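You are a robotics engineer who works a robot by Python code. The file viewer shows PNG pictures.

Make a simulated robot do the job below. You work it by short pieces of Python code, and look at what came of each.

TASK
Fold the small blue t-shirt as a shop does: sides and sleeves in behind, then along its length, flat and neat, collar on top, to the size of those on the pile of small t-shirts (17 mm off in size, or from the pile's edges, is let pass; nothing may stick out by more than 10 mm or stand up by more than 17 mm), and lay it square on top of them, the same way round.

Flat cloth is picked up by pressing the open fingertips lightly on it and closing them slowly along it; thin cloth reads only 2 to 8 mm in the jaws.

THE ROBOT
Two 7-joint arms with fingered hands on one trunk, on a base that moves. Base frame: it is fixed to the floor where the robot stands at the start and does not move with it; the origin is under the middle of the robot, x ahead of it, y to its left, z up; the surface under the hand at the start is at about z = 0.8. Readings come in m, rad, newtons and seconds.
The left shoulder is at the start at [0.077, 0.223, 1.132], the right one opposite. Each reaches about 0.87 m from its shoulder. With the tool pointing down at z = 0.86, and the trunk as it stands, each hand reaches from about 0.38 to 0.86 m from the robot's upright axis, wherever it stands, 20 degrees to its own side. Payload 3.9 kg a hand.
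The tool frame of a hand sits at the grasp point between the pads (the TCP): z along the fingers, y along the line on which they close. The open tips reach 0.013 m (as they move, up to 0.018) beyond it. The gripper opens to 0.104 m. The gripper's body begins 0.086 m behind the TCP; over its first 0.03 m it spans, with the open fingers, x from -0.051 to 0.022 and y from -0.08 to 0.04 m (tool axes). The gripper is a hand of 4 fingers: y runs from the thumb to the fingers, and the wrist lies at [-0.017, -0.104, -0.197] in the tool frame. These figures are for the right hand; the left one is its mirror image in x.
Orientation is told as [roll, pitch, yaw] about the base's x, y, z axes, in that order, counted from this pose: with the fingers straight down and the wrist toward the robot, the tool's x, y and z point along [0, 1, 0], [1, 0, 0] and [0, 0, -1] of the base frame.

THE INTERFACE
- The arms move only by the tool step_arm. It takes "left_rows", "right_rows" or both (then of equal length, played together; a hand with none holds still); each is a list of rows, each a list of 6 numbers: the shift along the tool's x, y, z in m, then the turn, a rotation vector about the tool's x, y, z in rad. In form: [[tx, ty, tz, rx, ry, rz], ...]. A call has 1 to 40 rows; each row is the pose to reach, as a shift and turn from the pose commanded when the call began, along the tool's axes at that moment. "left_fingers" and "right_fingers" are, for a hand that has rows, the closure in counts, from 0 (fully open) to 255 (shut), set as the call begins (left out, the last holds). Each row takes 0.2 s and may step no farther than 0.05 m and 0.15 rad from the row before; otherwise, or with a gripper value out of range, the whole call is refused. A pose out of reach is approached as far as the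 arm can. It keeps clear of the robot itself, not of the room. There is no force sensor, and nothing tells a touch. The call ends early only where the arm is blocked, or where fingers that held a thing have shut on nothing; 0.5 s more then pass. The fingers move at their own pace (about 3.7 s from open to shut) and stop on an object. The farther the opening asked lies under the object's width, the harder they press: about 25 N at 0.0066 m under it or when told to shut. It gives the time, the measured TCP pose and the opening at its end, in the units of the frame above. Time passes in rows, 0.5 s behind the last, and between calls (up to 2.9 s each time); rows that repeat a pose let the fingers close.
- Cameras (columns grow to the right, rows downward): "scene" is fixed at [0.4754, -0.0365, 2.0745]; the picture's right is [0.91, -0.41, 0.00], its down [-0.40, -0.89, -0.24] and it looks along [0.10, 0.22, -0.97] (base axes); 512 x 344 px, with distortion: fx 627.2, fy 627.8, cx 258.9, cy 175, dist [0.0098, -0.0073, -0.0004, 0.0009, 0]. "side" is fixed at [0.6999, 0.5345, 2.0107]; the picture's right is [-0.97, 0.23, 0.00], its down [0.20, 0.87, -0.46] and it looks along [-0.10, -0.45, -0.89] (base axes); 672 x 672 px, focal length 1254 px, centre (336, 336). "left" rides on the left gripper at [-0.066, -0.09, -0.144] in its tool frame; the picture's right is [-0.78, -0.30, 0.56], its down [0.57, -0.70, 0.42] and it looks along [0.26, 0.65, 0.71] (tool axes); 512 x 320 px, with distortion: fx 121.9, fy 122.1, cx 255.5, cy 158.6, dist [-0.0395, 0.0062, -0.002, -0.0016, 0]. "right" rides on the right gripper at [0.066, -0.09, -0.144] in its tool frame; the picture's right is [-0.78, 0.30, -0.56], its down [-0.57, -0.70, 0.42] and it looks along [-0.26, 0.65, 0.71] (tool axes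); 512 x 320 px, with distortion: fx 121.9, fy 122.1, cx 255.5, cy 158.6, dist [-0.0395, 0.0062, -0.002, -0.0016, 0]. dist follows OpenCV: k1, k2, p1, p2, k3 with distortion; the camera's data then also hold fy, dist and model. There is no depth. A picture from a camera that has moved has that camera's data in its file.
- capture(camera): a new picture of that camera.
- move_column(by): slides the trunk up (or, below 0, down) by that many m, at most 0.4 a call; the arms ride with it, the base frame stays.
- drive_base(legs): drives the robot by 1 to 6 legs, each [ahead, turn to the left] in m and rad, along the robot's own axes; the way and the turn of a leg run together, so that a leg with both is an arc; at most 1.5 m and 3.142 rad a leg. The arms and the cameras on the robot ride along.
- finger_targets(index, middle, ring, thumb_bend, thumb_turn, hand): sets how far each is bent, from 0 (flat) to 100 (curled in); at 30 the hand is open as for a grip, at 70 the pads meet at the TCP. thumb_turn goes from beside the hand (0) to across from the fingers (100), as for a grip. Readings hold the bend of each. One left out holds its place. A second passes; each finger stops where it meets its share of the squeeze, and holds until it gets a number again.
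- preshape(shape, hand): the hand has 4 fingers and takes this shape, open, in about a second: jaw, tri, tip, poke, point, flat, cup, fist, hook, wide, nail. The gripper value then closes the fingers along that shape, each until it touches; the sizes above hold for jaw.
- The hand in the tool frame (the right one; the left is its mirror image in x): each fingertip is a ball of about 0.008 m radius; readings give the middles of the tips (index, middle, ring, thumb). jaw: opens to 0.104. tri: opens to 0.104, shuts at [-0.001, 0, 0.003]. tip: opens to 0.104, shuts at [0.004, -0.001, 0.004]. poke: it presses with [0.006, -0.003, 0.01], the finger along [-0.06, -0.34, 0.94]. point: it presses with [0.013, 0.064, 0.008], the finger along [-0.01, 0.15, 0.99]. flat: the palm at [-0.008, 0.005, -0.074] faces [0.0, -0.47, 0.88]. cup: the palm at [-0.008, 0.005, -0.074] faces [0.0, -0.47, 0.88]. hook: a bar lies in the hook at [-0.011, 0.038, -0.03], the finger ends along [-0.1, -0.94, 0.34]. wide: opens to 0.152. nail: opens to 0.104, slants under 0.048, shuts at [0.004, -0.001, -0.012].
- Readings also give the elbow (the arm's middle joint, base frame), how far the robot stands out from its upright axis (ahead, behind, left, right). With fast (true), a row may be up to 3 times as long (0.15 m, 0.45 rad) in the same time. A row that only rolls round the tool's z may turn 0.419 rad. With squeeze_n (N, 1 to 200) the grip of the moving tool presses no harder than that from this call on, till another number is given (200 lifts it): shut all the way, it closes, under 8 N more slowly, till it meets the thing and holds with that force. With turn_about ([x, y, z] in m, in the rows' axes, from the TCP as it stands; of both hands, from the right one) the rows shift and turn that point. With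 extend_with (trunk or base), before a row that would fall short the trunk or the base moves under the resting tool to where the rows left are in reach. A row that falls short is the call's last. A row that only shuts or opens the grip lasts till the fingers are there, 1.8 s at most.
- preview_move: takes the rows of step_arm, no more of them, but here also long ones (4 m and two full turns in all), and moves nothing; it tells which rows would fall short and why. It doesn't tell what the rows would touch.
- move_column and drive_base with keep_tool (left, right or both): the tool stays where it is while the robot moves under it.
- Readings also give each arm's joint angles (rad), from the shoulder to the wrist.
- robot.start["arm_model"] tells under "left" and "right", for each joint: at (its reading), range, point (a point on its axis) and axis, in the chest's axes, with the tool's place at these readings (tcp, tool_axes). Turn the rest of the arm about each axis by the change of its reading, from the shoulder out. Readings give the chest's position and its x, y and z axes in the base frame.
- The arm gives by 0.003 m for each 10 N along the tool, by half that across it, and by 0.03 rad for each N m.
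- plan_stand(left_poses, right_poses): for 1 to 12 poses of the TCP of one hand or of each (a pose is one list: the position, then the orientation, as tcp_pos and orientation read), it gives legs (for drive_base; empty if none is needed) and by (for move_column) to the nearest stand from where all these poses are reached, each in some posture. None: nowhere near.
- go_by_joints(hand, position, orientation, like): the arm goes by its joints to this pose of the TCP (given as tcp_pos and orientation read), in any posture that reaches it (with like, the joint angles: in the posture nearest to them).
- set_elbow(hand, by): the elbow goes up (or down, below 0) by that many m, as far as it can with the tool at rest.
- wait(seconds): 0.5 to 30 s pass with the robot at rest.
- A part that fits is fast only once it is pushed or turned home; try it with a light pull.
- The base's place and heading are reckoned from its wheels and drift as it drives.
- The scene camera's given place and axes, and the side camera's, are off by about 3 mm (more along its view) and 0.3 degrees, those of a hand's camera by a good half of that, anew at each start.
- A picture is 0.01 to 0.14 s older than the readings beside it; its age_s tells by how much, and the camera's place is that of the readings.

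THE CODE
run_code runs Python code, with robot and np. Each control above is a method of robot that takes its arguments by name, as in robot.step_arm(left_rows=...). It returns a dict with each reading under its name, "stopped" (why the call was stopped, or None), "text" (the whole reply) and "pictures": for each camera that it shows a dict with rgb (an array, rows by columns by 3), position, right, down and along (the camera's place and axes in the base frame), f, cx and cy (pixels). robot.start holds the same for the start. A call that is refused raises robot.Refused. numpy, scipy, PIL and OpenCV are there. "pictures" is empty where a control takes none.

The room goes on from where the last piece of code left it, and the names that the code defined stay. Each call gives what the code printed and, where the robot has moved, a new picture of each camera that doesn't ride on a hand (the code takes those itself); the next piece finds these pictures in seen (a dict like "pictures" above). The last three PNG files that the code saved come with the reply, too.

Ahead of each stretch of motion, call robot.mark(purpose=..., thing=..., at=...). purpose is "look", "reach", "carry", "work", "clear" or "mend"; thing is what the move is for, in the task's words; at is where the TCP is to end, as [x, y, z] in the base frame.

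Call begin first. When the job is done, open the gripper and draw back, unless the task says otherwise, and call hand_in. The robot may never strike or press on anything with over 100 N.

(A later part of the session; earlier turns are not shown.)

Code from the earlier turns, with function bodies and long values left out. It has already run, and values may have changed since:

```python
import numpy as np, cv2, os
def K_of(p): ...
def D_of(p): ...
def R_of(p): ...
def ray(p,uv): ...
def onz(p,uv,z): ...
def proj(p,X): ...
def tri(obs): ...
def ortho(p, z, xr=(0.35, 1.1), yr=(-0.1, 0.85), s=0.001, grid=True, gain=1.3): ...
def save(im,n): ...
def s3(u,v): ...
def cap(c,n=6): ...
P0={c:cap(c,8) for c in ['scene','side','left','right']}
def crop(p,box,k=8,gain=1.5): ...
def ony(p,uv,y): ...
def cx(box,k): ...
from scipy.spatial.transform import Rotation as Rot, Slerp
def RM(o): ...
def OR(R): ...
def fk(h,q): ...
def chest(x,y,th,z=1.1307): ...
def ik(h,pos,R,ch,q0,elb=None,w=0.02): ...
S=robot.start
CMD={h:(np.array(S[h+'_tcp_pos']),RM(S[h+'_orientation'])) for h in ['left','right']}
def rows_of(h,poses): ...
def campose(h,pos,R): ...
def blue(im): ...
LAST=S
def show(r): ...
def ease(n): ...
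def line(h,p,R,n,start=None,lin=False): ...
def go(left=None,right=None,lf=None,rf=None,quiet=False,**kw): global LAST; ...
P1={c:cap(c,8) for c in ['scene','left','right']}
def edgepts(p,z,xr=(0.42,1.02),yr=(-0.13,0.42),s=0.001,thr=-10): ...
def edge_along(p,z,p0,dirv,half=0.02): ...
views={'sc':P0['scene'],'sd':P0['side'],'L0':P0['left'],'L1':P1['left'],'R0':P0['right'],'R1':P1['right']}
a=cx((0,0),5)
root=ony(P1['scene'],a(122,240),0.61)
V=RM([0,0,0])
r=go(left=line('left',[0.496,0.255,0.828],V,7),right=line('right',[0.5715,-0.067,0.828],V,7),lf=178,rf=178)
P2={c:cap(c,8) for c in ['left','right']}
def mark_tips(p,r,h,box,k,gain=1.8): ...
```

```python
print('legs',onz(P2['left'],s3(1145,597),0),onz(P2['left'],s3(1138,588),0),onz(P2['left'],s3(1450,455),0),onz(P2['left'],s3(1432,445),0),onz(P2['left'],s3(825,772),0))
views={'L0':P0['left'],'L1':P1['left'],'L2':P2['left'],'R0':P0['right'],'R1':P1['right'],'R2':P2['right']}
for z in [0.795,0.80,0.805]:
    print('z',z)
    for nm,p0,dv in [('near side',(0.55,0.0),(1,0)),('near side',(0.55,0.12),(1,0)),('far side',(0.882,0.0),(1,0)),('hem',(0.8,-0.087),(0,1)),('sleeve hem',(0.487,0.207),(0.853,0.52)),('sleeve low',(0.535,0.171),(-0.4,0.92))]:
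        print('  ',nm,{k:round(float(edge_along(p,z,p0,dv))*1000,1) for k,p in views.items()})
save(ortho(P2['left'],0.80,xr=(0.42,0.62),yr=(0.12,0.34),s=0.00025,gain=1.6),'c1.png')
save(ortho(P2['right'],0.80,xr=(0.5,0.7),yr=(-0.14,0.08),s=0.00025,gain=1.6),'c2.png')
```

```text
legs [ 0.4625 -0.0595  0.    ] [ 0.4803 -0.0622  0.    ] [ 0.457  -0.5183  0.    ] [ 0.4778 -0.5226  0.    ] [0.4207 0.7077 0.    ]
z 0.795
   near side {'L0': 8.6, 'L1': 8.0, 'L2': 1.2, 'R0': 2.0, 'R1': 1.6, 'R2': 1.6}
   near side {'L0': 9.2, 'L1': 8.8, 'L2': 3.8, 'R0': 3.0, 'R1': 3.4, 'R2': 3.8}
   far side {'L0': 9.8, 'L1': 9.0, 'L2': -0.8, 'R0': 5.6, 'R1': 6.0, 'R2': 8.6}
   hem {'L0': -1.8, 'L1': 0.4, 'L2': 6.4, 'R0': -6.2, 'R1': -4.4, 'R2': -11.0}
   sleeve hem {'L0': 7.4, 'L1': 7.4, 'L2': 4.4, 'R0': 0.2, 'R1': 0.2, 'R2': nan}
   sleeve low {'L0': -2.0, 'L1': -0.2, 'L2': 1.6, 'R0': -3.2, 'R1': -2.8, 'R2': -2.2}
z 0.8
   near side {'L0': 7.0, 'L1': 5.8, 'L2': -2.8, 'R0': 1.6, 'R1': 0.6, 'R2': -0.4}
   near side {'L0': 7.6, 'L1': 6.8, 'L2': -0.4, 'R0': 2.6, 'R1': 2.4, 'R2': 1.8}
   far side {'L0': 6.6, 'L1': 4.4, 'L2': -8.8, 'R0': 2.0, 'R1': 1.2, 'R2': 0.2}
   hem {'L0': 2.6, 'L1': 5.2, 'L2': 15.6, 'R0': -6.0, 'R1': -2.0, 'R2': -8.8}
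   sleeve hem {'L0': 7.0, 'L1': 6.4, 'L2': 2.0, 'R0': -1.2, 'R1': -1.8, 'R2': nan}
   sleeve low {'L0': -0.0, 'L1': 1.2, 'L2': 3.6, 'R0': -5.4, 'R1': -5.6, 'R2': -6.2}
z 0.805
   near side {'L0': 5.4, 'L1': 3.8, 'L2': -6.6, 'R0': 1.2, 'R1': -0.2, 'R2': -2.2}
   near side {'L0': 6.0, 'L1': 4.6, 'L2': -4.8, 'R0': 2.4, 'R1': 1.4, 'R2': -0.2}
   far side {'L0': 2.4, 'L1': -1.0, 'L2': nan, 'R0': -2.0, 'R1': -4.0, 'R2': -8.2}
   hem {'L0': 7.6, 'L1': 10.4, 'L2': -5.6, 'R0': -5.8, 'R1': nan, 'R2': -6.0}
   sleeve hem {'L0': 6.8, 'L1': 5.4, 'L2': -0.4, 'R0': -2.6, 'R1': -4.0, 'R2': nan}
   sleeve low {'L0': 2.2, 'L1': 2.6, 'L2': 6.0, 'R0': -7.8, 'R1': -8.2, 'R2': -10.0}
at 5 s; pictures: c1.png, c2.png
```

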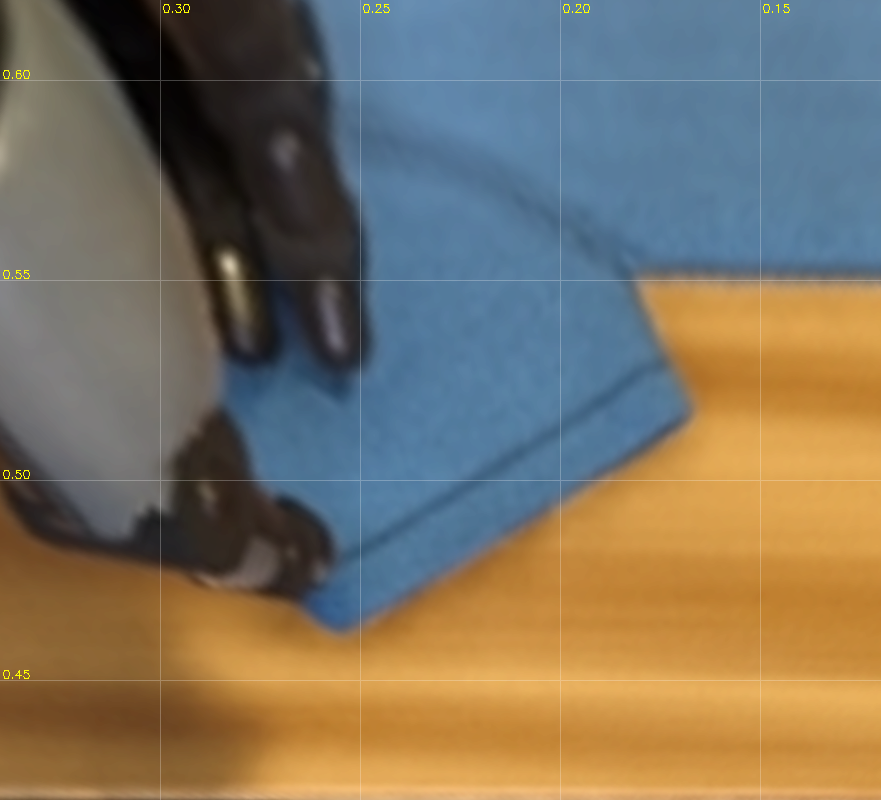

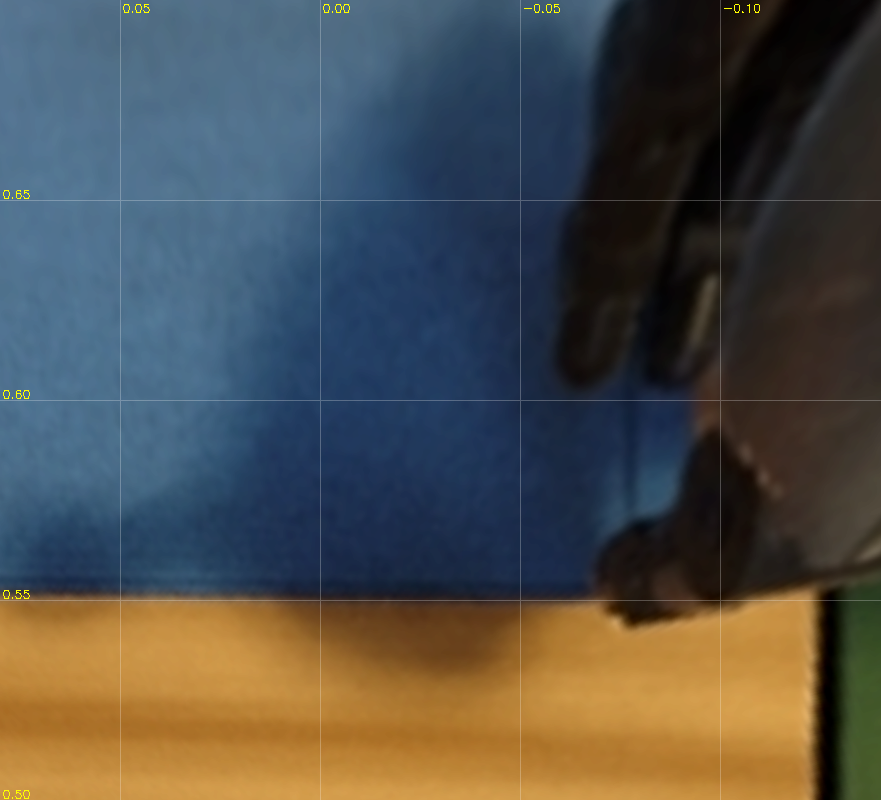

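```python
def tipz(r,h):
    R=RM(r[h+'_orientation']); return (np.array(r[h+'_tcp_pos'])+np.array(r[h+'_fingertips'])@R.T)
def brief(r):
    for h in ['left','right']:
        print(h[0],'cmd',CMD[h][0],'err',np.round((np.array(r[h+'_tcp_pos'])-CMD[h][0])*1000,1),'ori',r[h+'_orientation'],'op',r[h+'_opening'],'tips y,z',np.round(np.array(r[h+'_fingertips'])[:,1:].T*1000,1).tolist())
r=go(left=line('left',[0.494,0.255,0.809],V,4),right=line('right',[0.5715,-0.067,0.812],V,4),quiet=True); brief(r)
r=go(left=line('left',[0.494,0.255,0.806],V,1),right=line('right',[0.5715,-0.067,0.809],V,1),quiet=True); brief(r)
def handpics(r,tag=''):
    global PH
    PH={c:cap(c,6) for c in ['left','right']}
    a=crop(PH['left'],(190,110,340,260),5,1.8); b=crop(PH['right'],(172,110,322,260),5,2.2)
    save(np.hstack([a,b]),'h%s.png'%tag)
handpics(r)
```

```text
l cmd [0.494 0.255 0.809] err [-0.2  0.1  1.9] ori [0.003, -0.004, -0.002] op 0.031 tips y,z [[23.7, 23.7, 23.6, -24.0], [3.3, 4.0, 0.1, 3.4]]
r cmd [ 0.5715 -0.067   0.812 ] err [-0.3 -0.4  0.6] ori [0.005, 0.002, 0.0] op 0.0302 tips y,z [[22.7, 23.2, 22.9, -24.4], [4.0, 4.1, 1.0, 2.7]]
l cmd [0.494 0.255 0.806] err [0.  0.1 4.7] ori [0.004, -0.009, -0.002] op 0.031 tips y,z [[23.7, 23.1, 23.6, -24.0], [3.3, 4.8, 0.1, 3.4]]
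r cmd [ 0.5715 -0.067   0.809 ] err [-0.5  0.2  2.2] ori [0.007, -0.002, 0.002] op 0.031 tips y,z [[22.7, 23.2, 22.9, -24.4], [4.0, 4.1, 1.0, 2.7]]
at 6 s; pictures: scene, side, h.png
```

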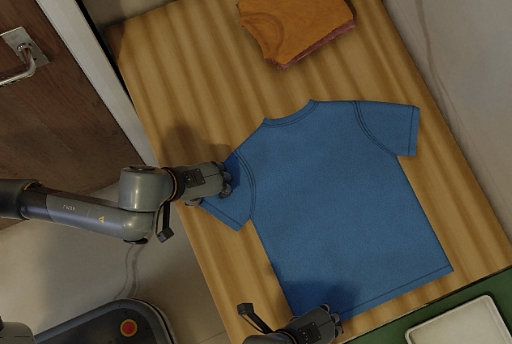

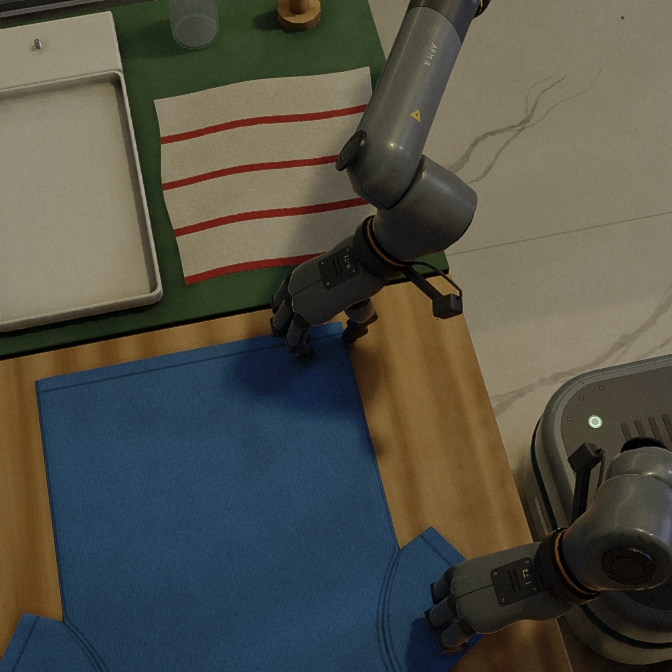

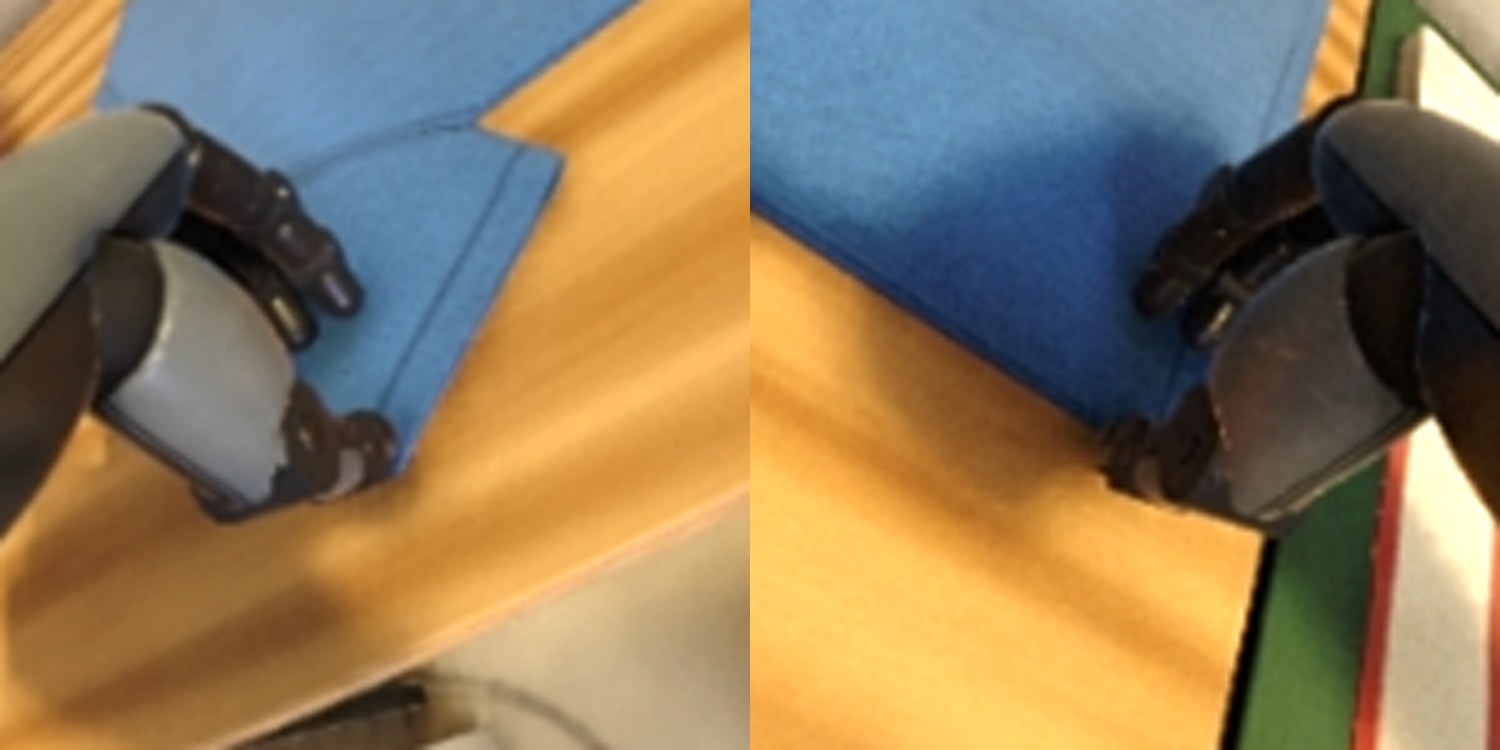

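```python
robot.mark(purpose='reach',thing='small blue t-shirt, near sleeve and hem corner',at=[0.507,0.255,0.809])
Rp=RM([0,-0.04,0]); Lp=RM([0,-0.012,0])
f=[0.25,0.5,0.75,0.95,1,1,1]
r=go(left=[(np.array([0.494+0.013*s,0.255,0.809]),Lp) for s in f],right=[(np.array([0.5715+0.013*s,-0.067,0.809]),Rp) for s in f],lf=255,rf=255,quiet=True); brief(r); print(r['text'][:300])
handpics(r)
```

```text
l cmd [0.507 0.255 0.809] err [-0.8 -0.1  2.6] ori [0.005, -0.014, -0.002] op 0.0 tips y,z [[3.7, 4.4, 1.1, -7.8], [3.9, 5.3, 0.8, 3.6]]
r cmd [ 0.5845 -0.067   0.809 ] err [-1.1  0.9  2.5] ori [0.003, -0.038, 0.002] op 0.0 tips y,z [[2.9, 3.5, 1.1, -8.6], [4.4, 3.9, -0.1, 4.1]]
time: 8.4
left_tcp_pos: [0.5062, 0.2549, 0.8116]
left_orientation: [0.005, -0.014, -0.002]
left_opening: 0.0
left_shape: jaw
left_bend: [69.0, 71.0, 72.0, 70.0, 100.0]
left_fingertips: [[-0.0067, 0.0037, 0.0039], [0.0104, 0.0044, 0.0053], [0.0285, 0.0011, 0.0008], [0.0012, -0.0078, 0.0036]]
left_joi
at 9 s; pictures: scene, side, h.png
```

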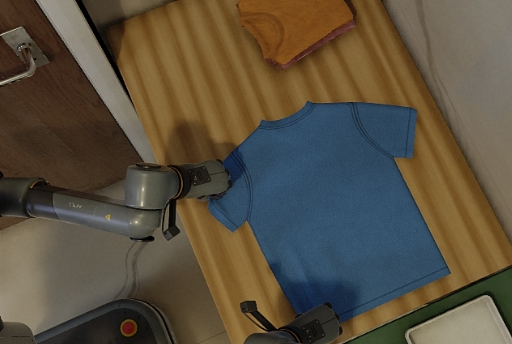

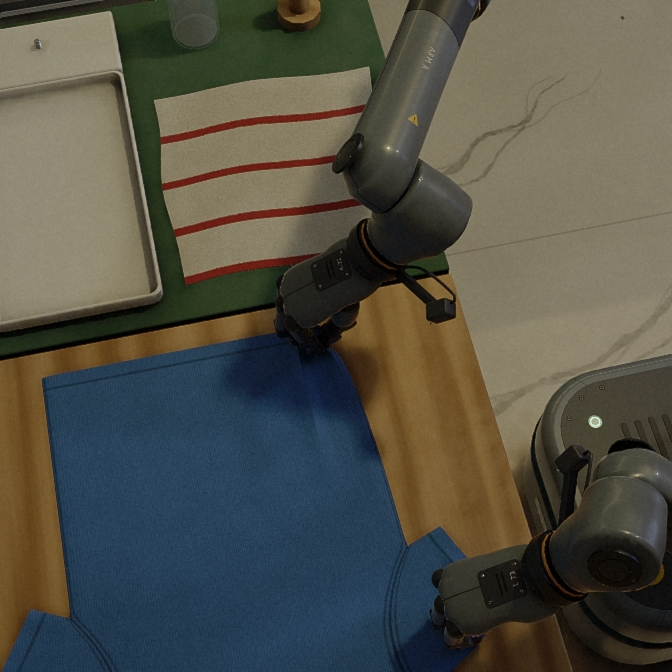

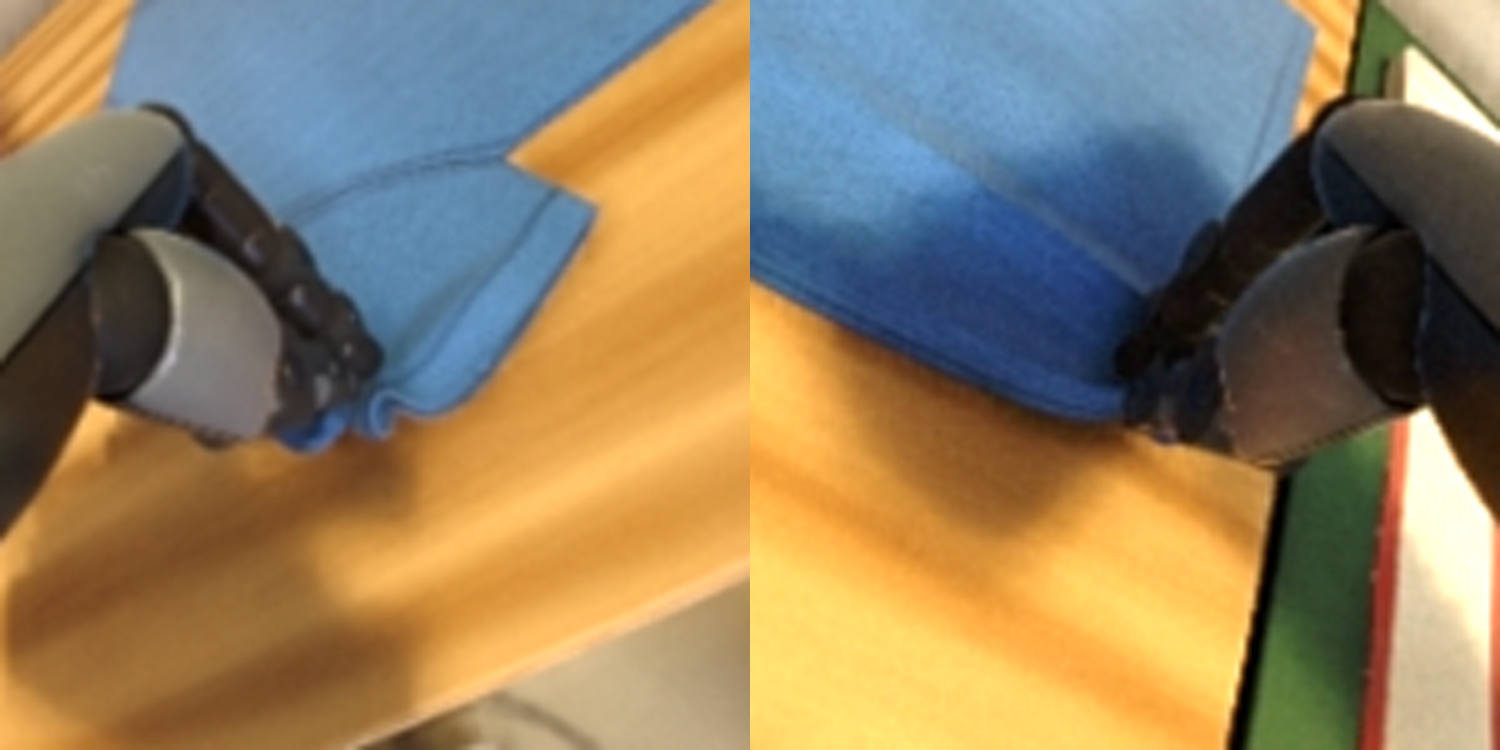

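```python
def outline(p,z,xr=(0.42,1.02),yr=(-0.13,0.42),s=0.0005,eps=4):
    o=ortho(p,z,xr=xr,yr=yr,s=s,grid=False,gain=1); b=o.astype(float)
    m=(((b[...,2]-b[...,0])>-10)&((b[...,2]-b[...,0])>0.0*b[...,2]-10)).astype(np.uint8)
    m=((b[...,2]-b[...,0])>8).astype(np.uint8)
    cs,_=cv2.findContours(m,cv2.RETR_EXTERNAL,cv2.CHAIN_APPROX_NONE)
    cc=max(cs,key=cv2.contourArea); ap=cv2.approxPolyDP(cc,eps,True)[:,0]
    return [(round(float(xr[1]-v*s),4),round(float(yr[1]-u*s),4)) for u,v in ap]
ZT=0.80
A=cap('scene'); B=cap('side')
for nm,p0,dv in [('far side',(0.878,-0.05),(1,0)),('far side',(0.878,0.14),(1,0)),('near side',(0.545,0.12),(1,0)),('hem',(0.8,-0.087),(0,1))]:
    print(nm,p0,[round(float(edge_along(p,ZT,p0,dv))*1000,1) for p in [P0['scene'],A,P0['side'],B]])
print(outline(A,ZT))
robot.mark(purpose='work',thing='small blue t-shirt, near side and sleeve',at=[0.73,0.255,0.82])
# fold line (outer) and arcs
XF_R,XF_L=0.620,0.623
def arc(x0,x1,z0,z1,H,y0,y1,ths):
    xm=(x0+x1)/2; rad=(x1-x0)/2
    return [np.array([xm-rad*np.cos(t),y0+(y1-y0)*t/np.pi,z0+(z1-z0)*t/np.pi+H*np.sin(t)]) for t in ths]
NR=dict(x0=0.5845,x1=0.655,z0=0.8115,z1=0.822,H=0.034,y0=-0.067,y1=-0.068)
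NL=dict(x0=0.507,x1=0.737,z0=0.8115,z1=0.822,H=0.098,y0=0.255,y1=0.255)
ths=np.radians([5,12,20,29,38,47,55,60])
r=go(left=[(p,V) for p in arc(ths=ths,**NL)],right=[(p,V) for p in arc(ths=ths,**NR)],quiet=True); brief(r)
handpics(r)
save(crop(PH['left'],(0,0,512,320),3,1.8),'c3.png')
save(crop(PH['right'],(0,0,512,320),3,1.8),'c2.png')
```

```text
far side (0.878, -0.05) [4.4, -3.2, 7.4, -0.2]
far side (0.878, 0.14) [6.4, -0.4, 9.2, 2.0]
near side (0.545, 0.12) [5.8, -0.8, 6.8, -0.0]
hem (0.8, -0.087) [-0.6, -2.0, -7.8, -9.6]
[(0.968, 0.251), (0.9565, 0.261), (0.8705, 0.3115), (0.788, 0.345), (0.7675, 0.3595), (0.7365, 0.3475), (0.7065, 0.3455), (0.682, 0.349), (0.659, 0.361), (0.6425, 0.349), (0.5455, 0.311), (0.543, 0.302), (0.5495, 0.2845), (0.5435, 0.2725), (0.5435, 0.2575), (0.5215, 0.246), (0.502, 0.244), (0.4955, 0.2505), (0.487, 0.2515), (0.4865, 0.2435), (0.4805, 0.2345), (0.4805, 0.225), (0.487, 0.205), (0.5055, 0.1685), (0.5395, 0.1775), (0.544, 0.174), (0.549, 0.046), (0.559, -0.037), (0.573, -0.0415), (0.623, -0.041), (0.627, -0.0475), (0.625, -0.059), (0.6315, -0.0715), (0.6265, -0.0825), (0.63, -0.0855), (0.8715, -0.0875), (0.8765, 0.1695), (0.8815, 0.1735), (0.9155, 0.1595), (0.97, 0.2455)]
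l cmd [0.5645 0.255  0.8999] err [0.2 0.1 0. ] ori [-0.002, 0.002, 0.002] op 0.0 tips y,z [[4.9, 4.0, 4.4, -4.3], [3.9, 3.9, 0.5, 0.5]]
r cmd [ 0.6021 -0.0673  0.8444] err [-0.2  0.2  0.5] ori [0.002, 0.0, 0.002] op 0.0 tips y,z [[-1.2, 4.9, 1.1, -8.2], [2.6, 4.5, -0.1, 3.3]]
at 11 s; pictures: scene, side, h.png, c3.png, c2.png
```

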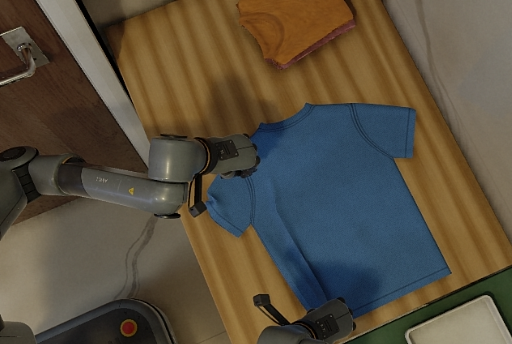

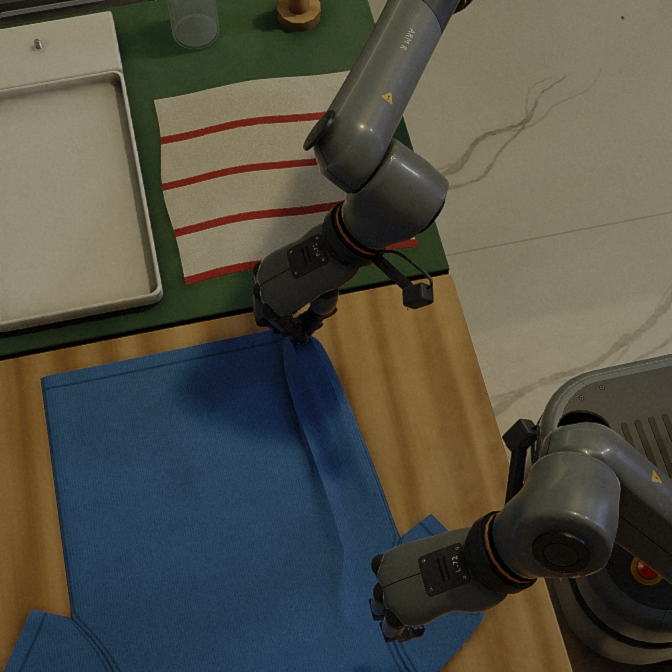

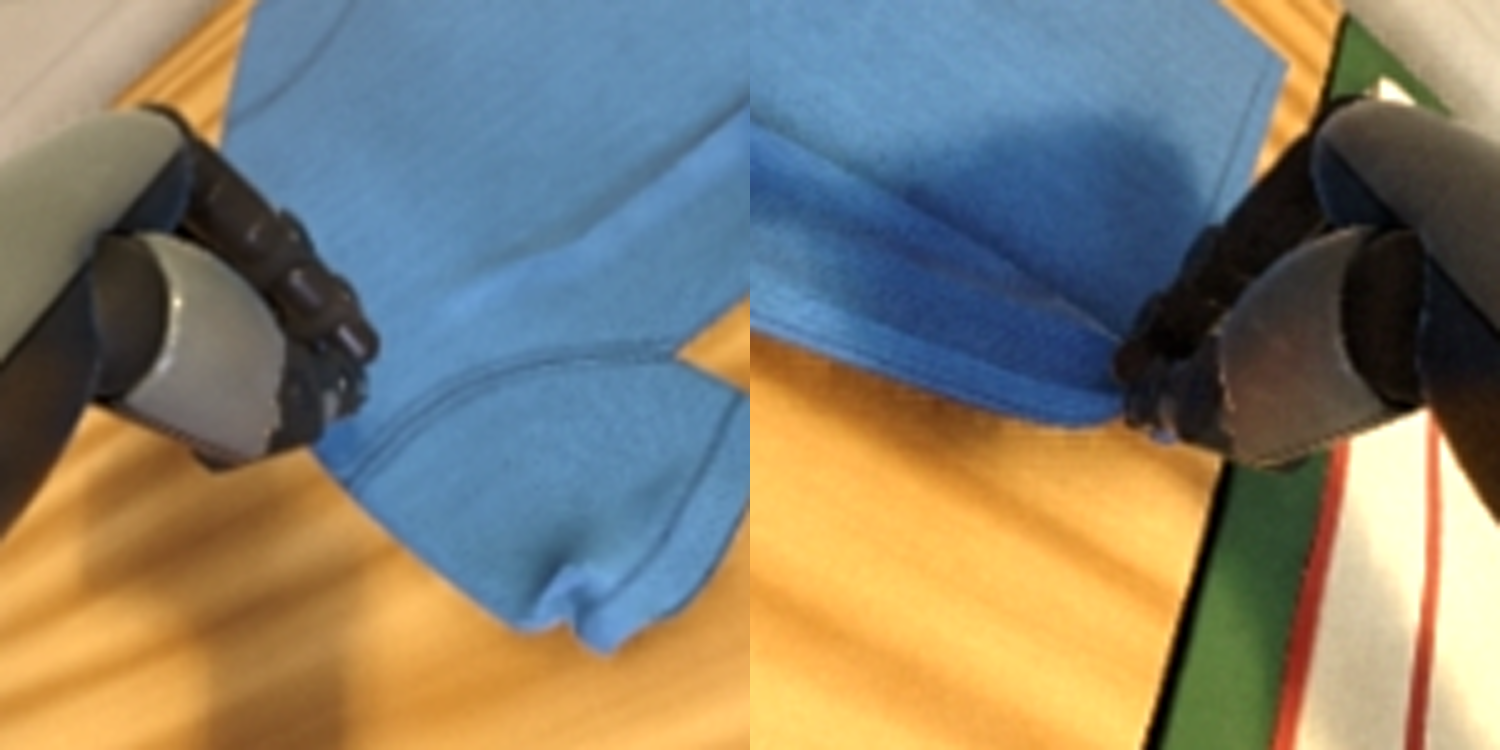

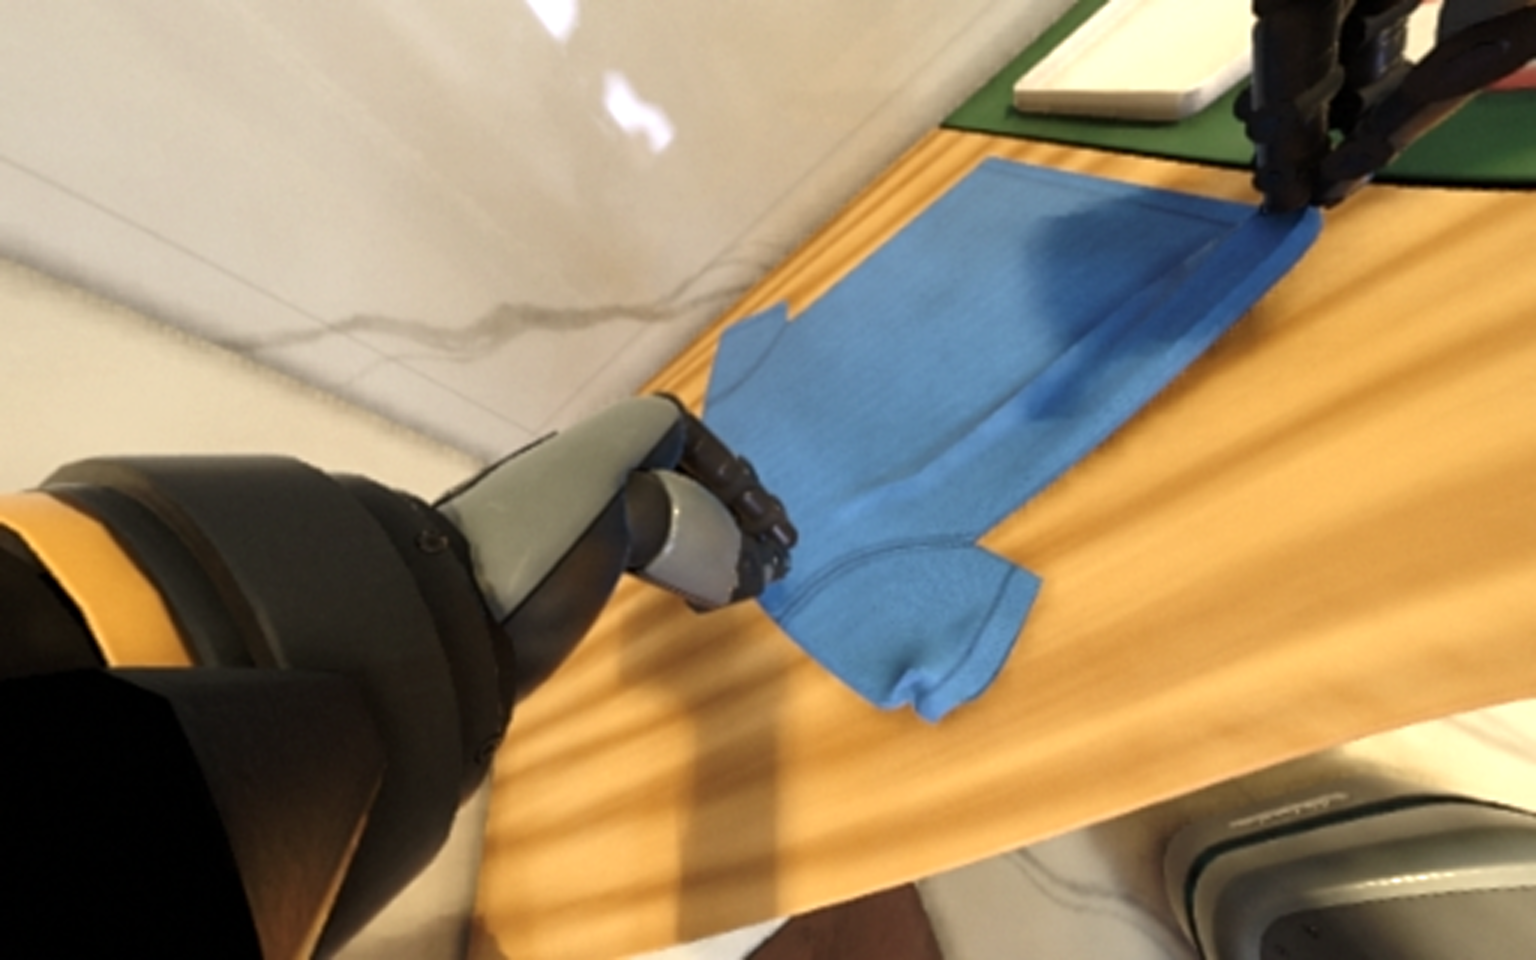

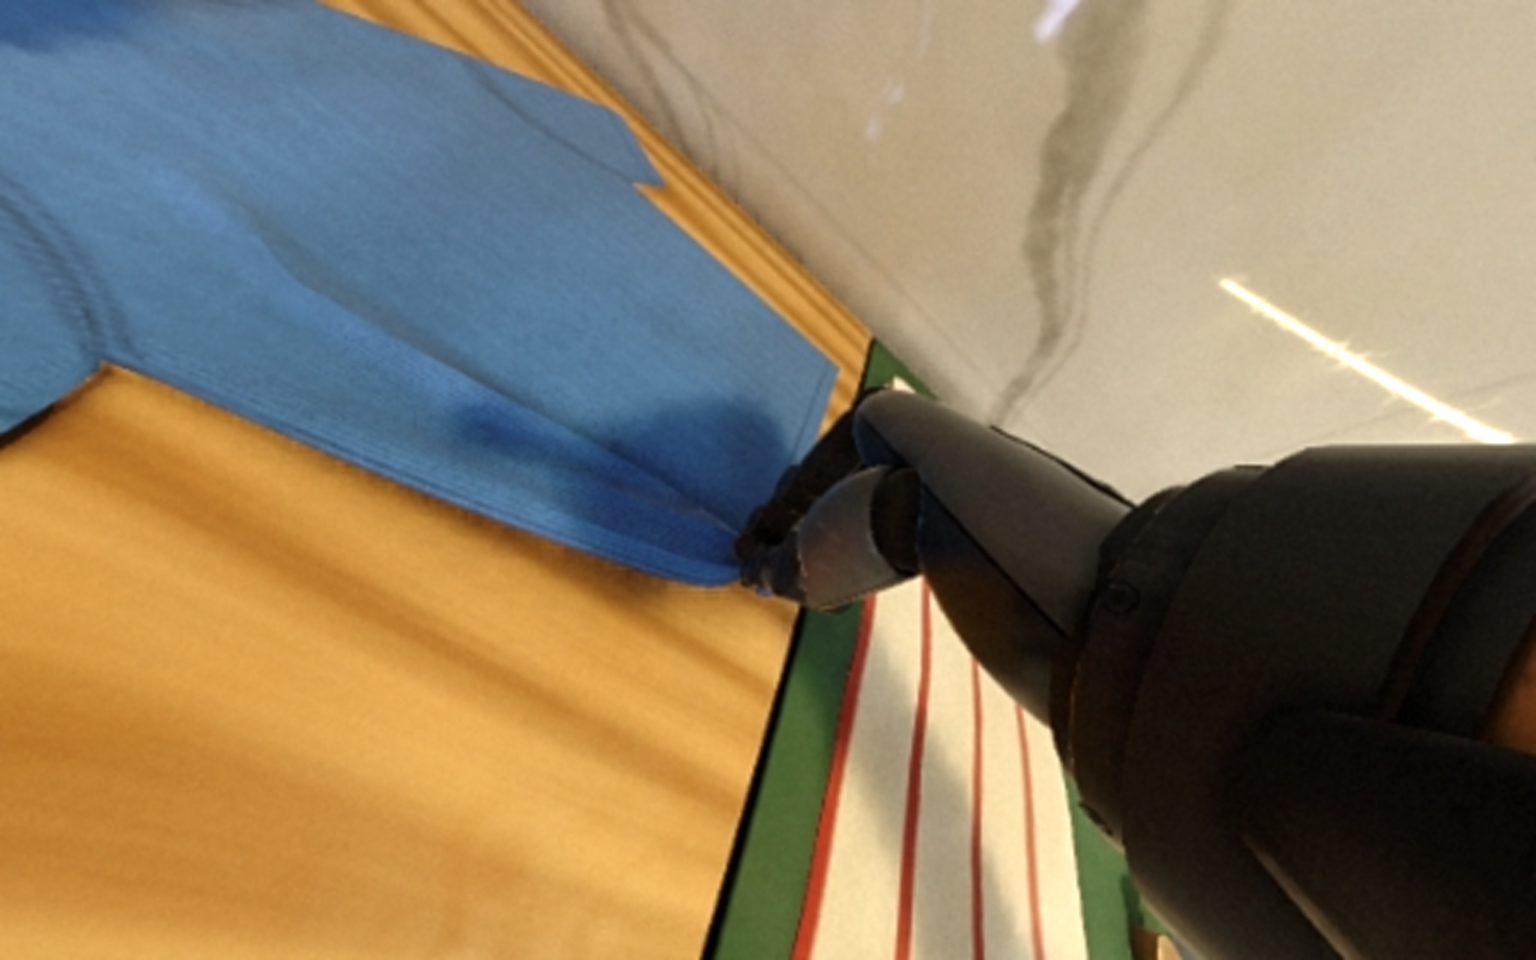

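```python
A=cap('scene'); B=cap('side')
save(ortho(PH['left'],0.797,xr=(0.44,0.66),yr=(0.12,0.36),s=0.00025,gain=1.6),'c1.png')
save(ortho(A,0.80,xr=(0.42,1.0),yr=(-0.13,0.42),s=0.0006,gain=1.6),'c2.png')
save(crop(B,(220,270,420,470),5,2.5),'c3.png')
print(LAST['text'])
```

```text
time: 11.1
left_tcp_pos: [0.5647, 0.2551, 0.8999]
left_orientation: [-0.002, 0.002, 0.002]
left_opening: 0.0
left_shape: jaw
left_bend: [70.0, 71.0, 71.0, 72.0, 100.0]
left_fingertips: [[-0.0073, 0.0049, 0.0039], [0.0112, 0.004, 0.0039], [0.0295, 0.0044, 0.0005], [0.0013, -0.0043, 0.0005]]
left_joint angles: [0.298, 0.735, -0.246, 2.129, 0.517, -1.543, 0.614]
left_elbow: [0.182, 0.405, 0.9309]
right_tcp_pos: [0.6019, -0.0671, 0.8449]
right_orientation: [0.002, 0.0, 0.002]
right_opening: 0.0
right_shape: jaw
right_bend: [71.0, 71.0, 72.0, 70.0, 100.0]
right_fingertips: [[0.0066, -0.0012, 0.0026], [-0.0105, 0.0049, 0.0045], [-0.0291, 0.0011, -0.0001], [-0.0017, -0.0082, 0.0033]]
right_joint angles: [1.018, 0.836, -0.974, 1.67, -2.388, 1.265, -2.122]
right_elbow: [0.318, -0.378, 1.0598]
left joints allow a turn about the tool's z of: [3.84, -0.873]
right joints allow a turn about the tool's z of: [2.443, -0.524]
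trunk travel left (down, up): [-0.583, 0.357]
robot x, y, heading: [0.0021, 0.0006, -0.0]
stands out: [0.65, 0.24, 0.48, 0.45]
chest position: [0.0002, 0.0001, 1.1305]
chest axes: [[1.0, 0.0, -0.0002], [0.0, 1.0, -0.0001], [0.0002, 0.0001, 1.0]]
at 11 s; pictures: c1.png, c2.png, c3.png
```

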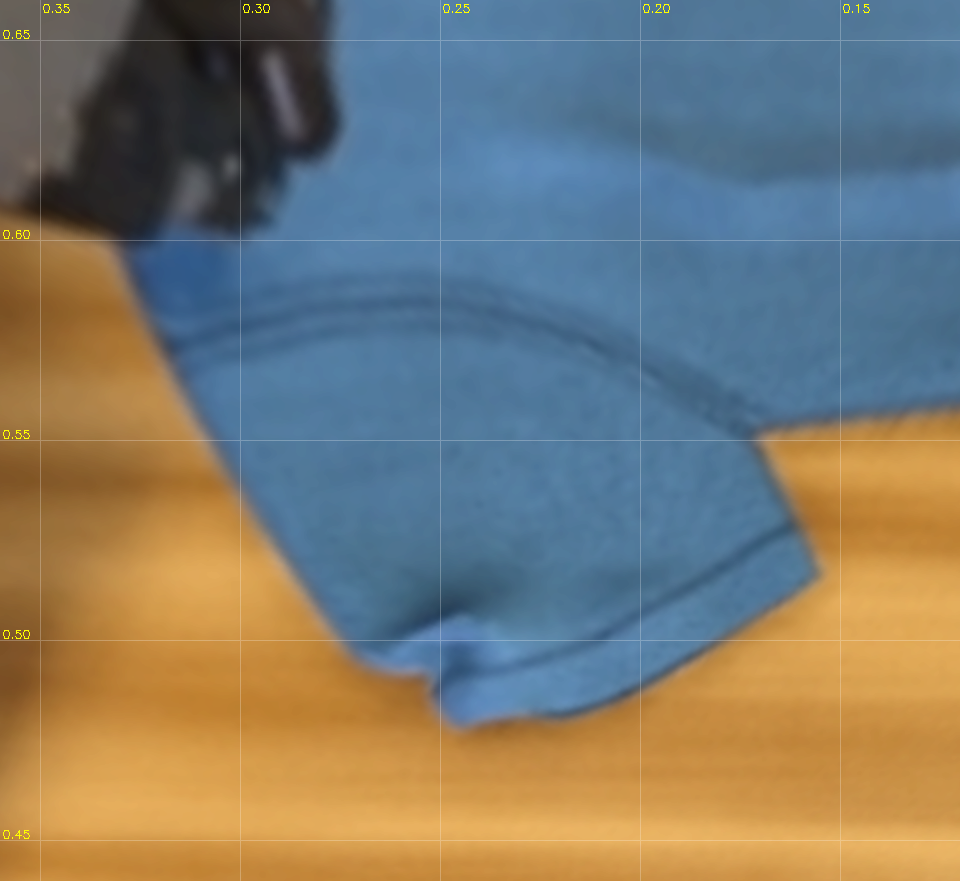

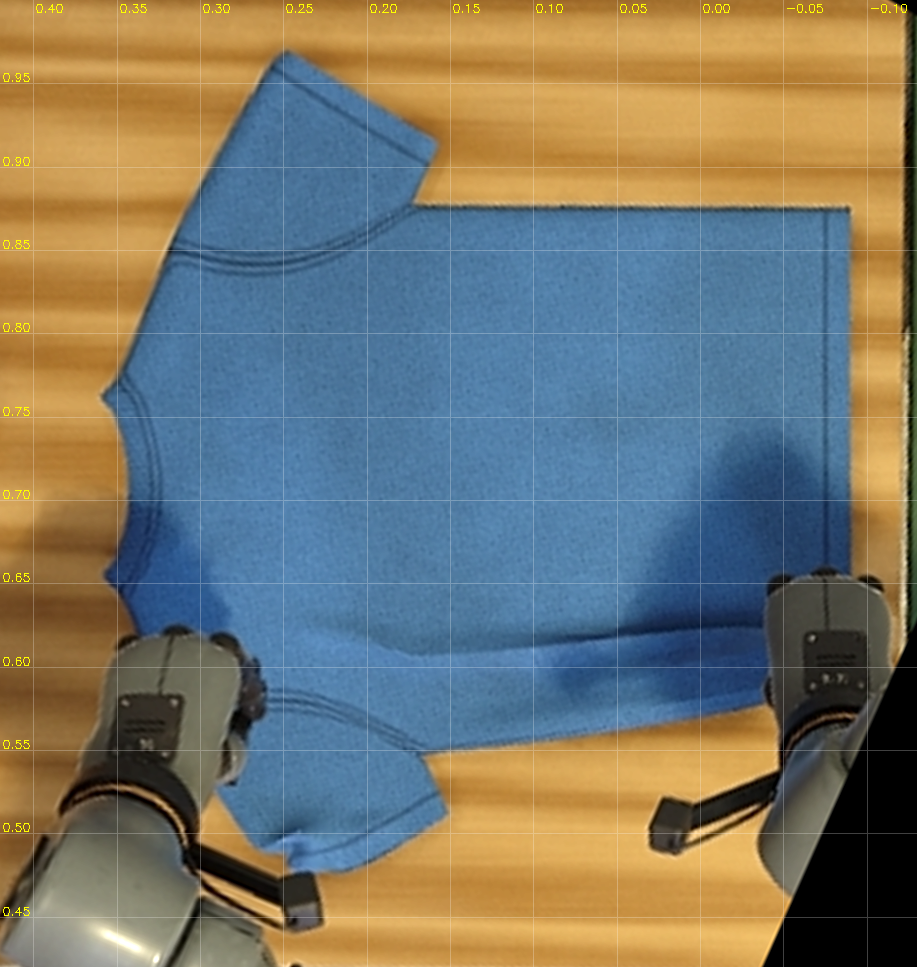

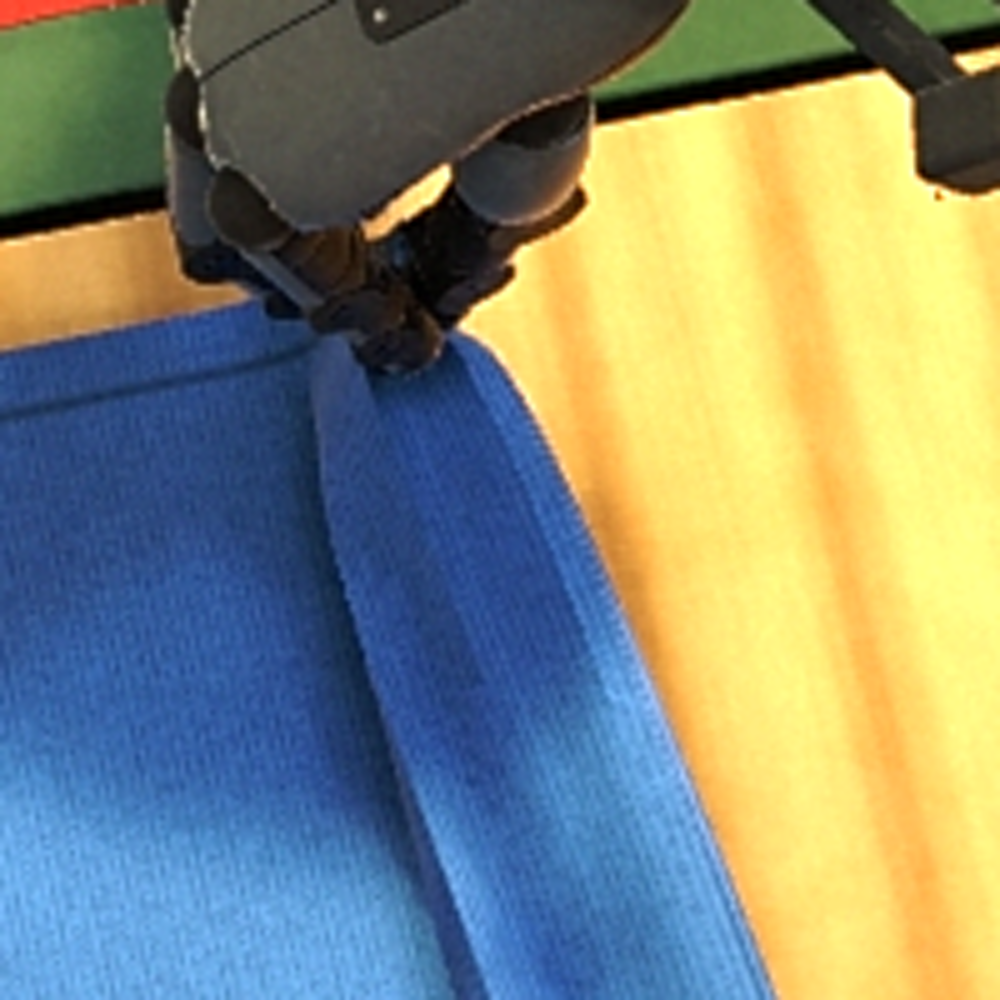

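```python
robot.mark(purpose='mend',thing='small blue t-shirt, near sleeve',at=[0.534,0.232,0.809])
Lp=RM([0,-0.02,0])
l1=line('left',[0.507,0.232,0.835],Lp,7)
l2=line('left',[0.506,0.232,0.809],Lp,4,start=l1[-1])
r=go(left=l1+l2,lf=135,quiet=True); brief(r)
handpics(r,'0')
f=list(np.minimum(np.arange(1,12)/9.3,1))
r=go(left=[(np.array([0.506+0.028*s,0.232,0.809]),Lp) for s in f],lf=255,quiet=True); brief(r)
handpics(r,'1')
```

```text
l cmd [0.506 0.232 0.809] err [-0.7 -0.2  1.2] ori [0.004, -0.021, 0.0] op 0.0497 tips y,z [[31.9, 32.6, 32.1, -34.1], [4.1, 4.1, 1.0, 3.0]]
r cmd [ 0.6021 -0.0673  0.8444] err [-0.3  0.   0.1] ori [0.002, 0.0, 0.002] op 0.0 tips y,z [[-1.2, 4.9, 1.1, -8.1], [2.6, 4.5, -0.1, 3.8]]
l cmd [0.534 0.232 0.809] err [-0.6 -0.3  1.3] ori [0.002, -0.021, 0.0] op 0.0 tips y,z [[3.5, 3.9, 0.1, -10.0], [3.6, 4.5, 0.0, 3.6]]
r cmd [ 0.6021 -0.0673  0.8444] err [-0.4  0.1  0.1] ori [0.003, 0.0, 0.002] op 0.0 tips y,z [[-1.2, 4.9, 1.1, -8.1], [2.6, 4.5, -0.1, 3.8]]
at 16 s; pictures: scene, side, h0.png, h1.png
```

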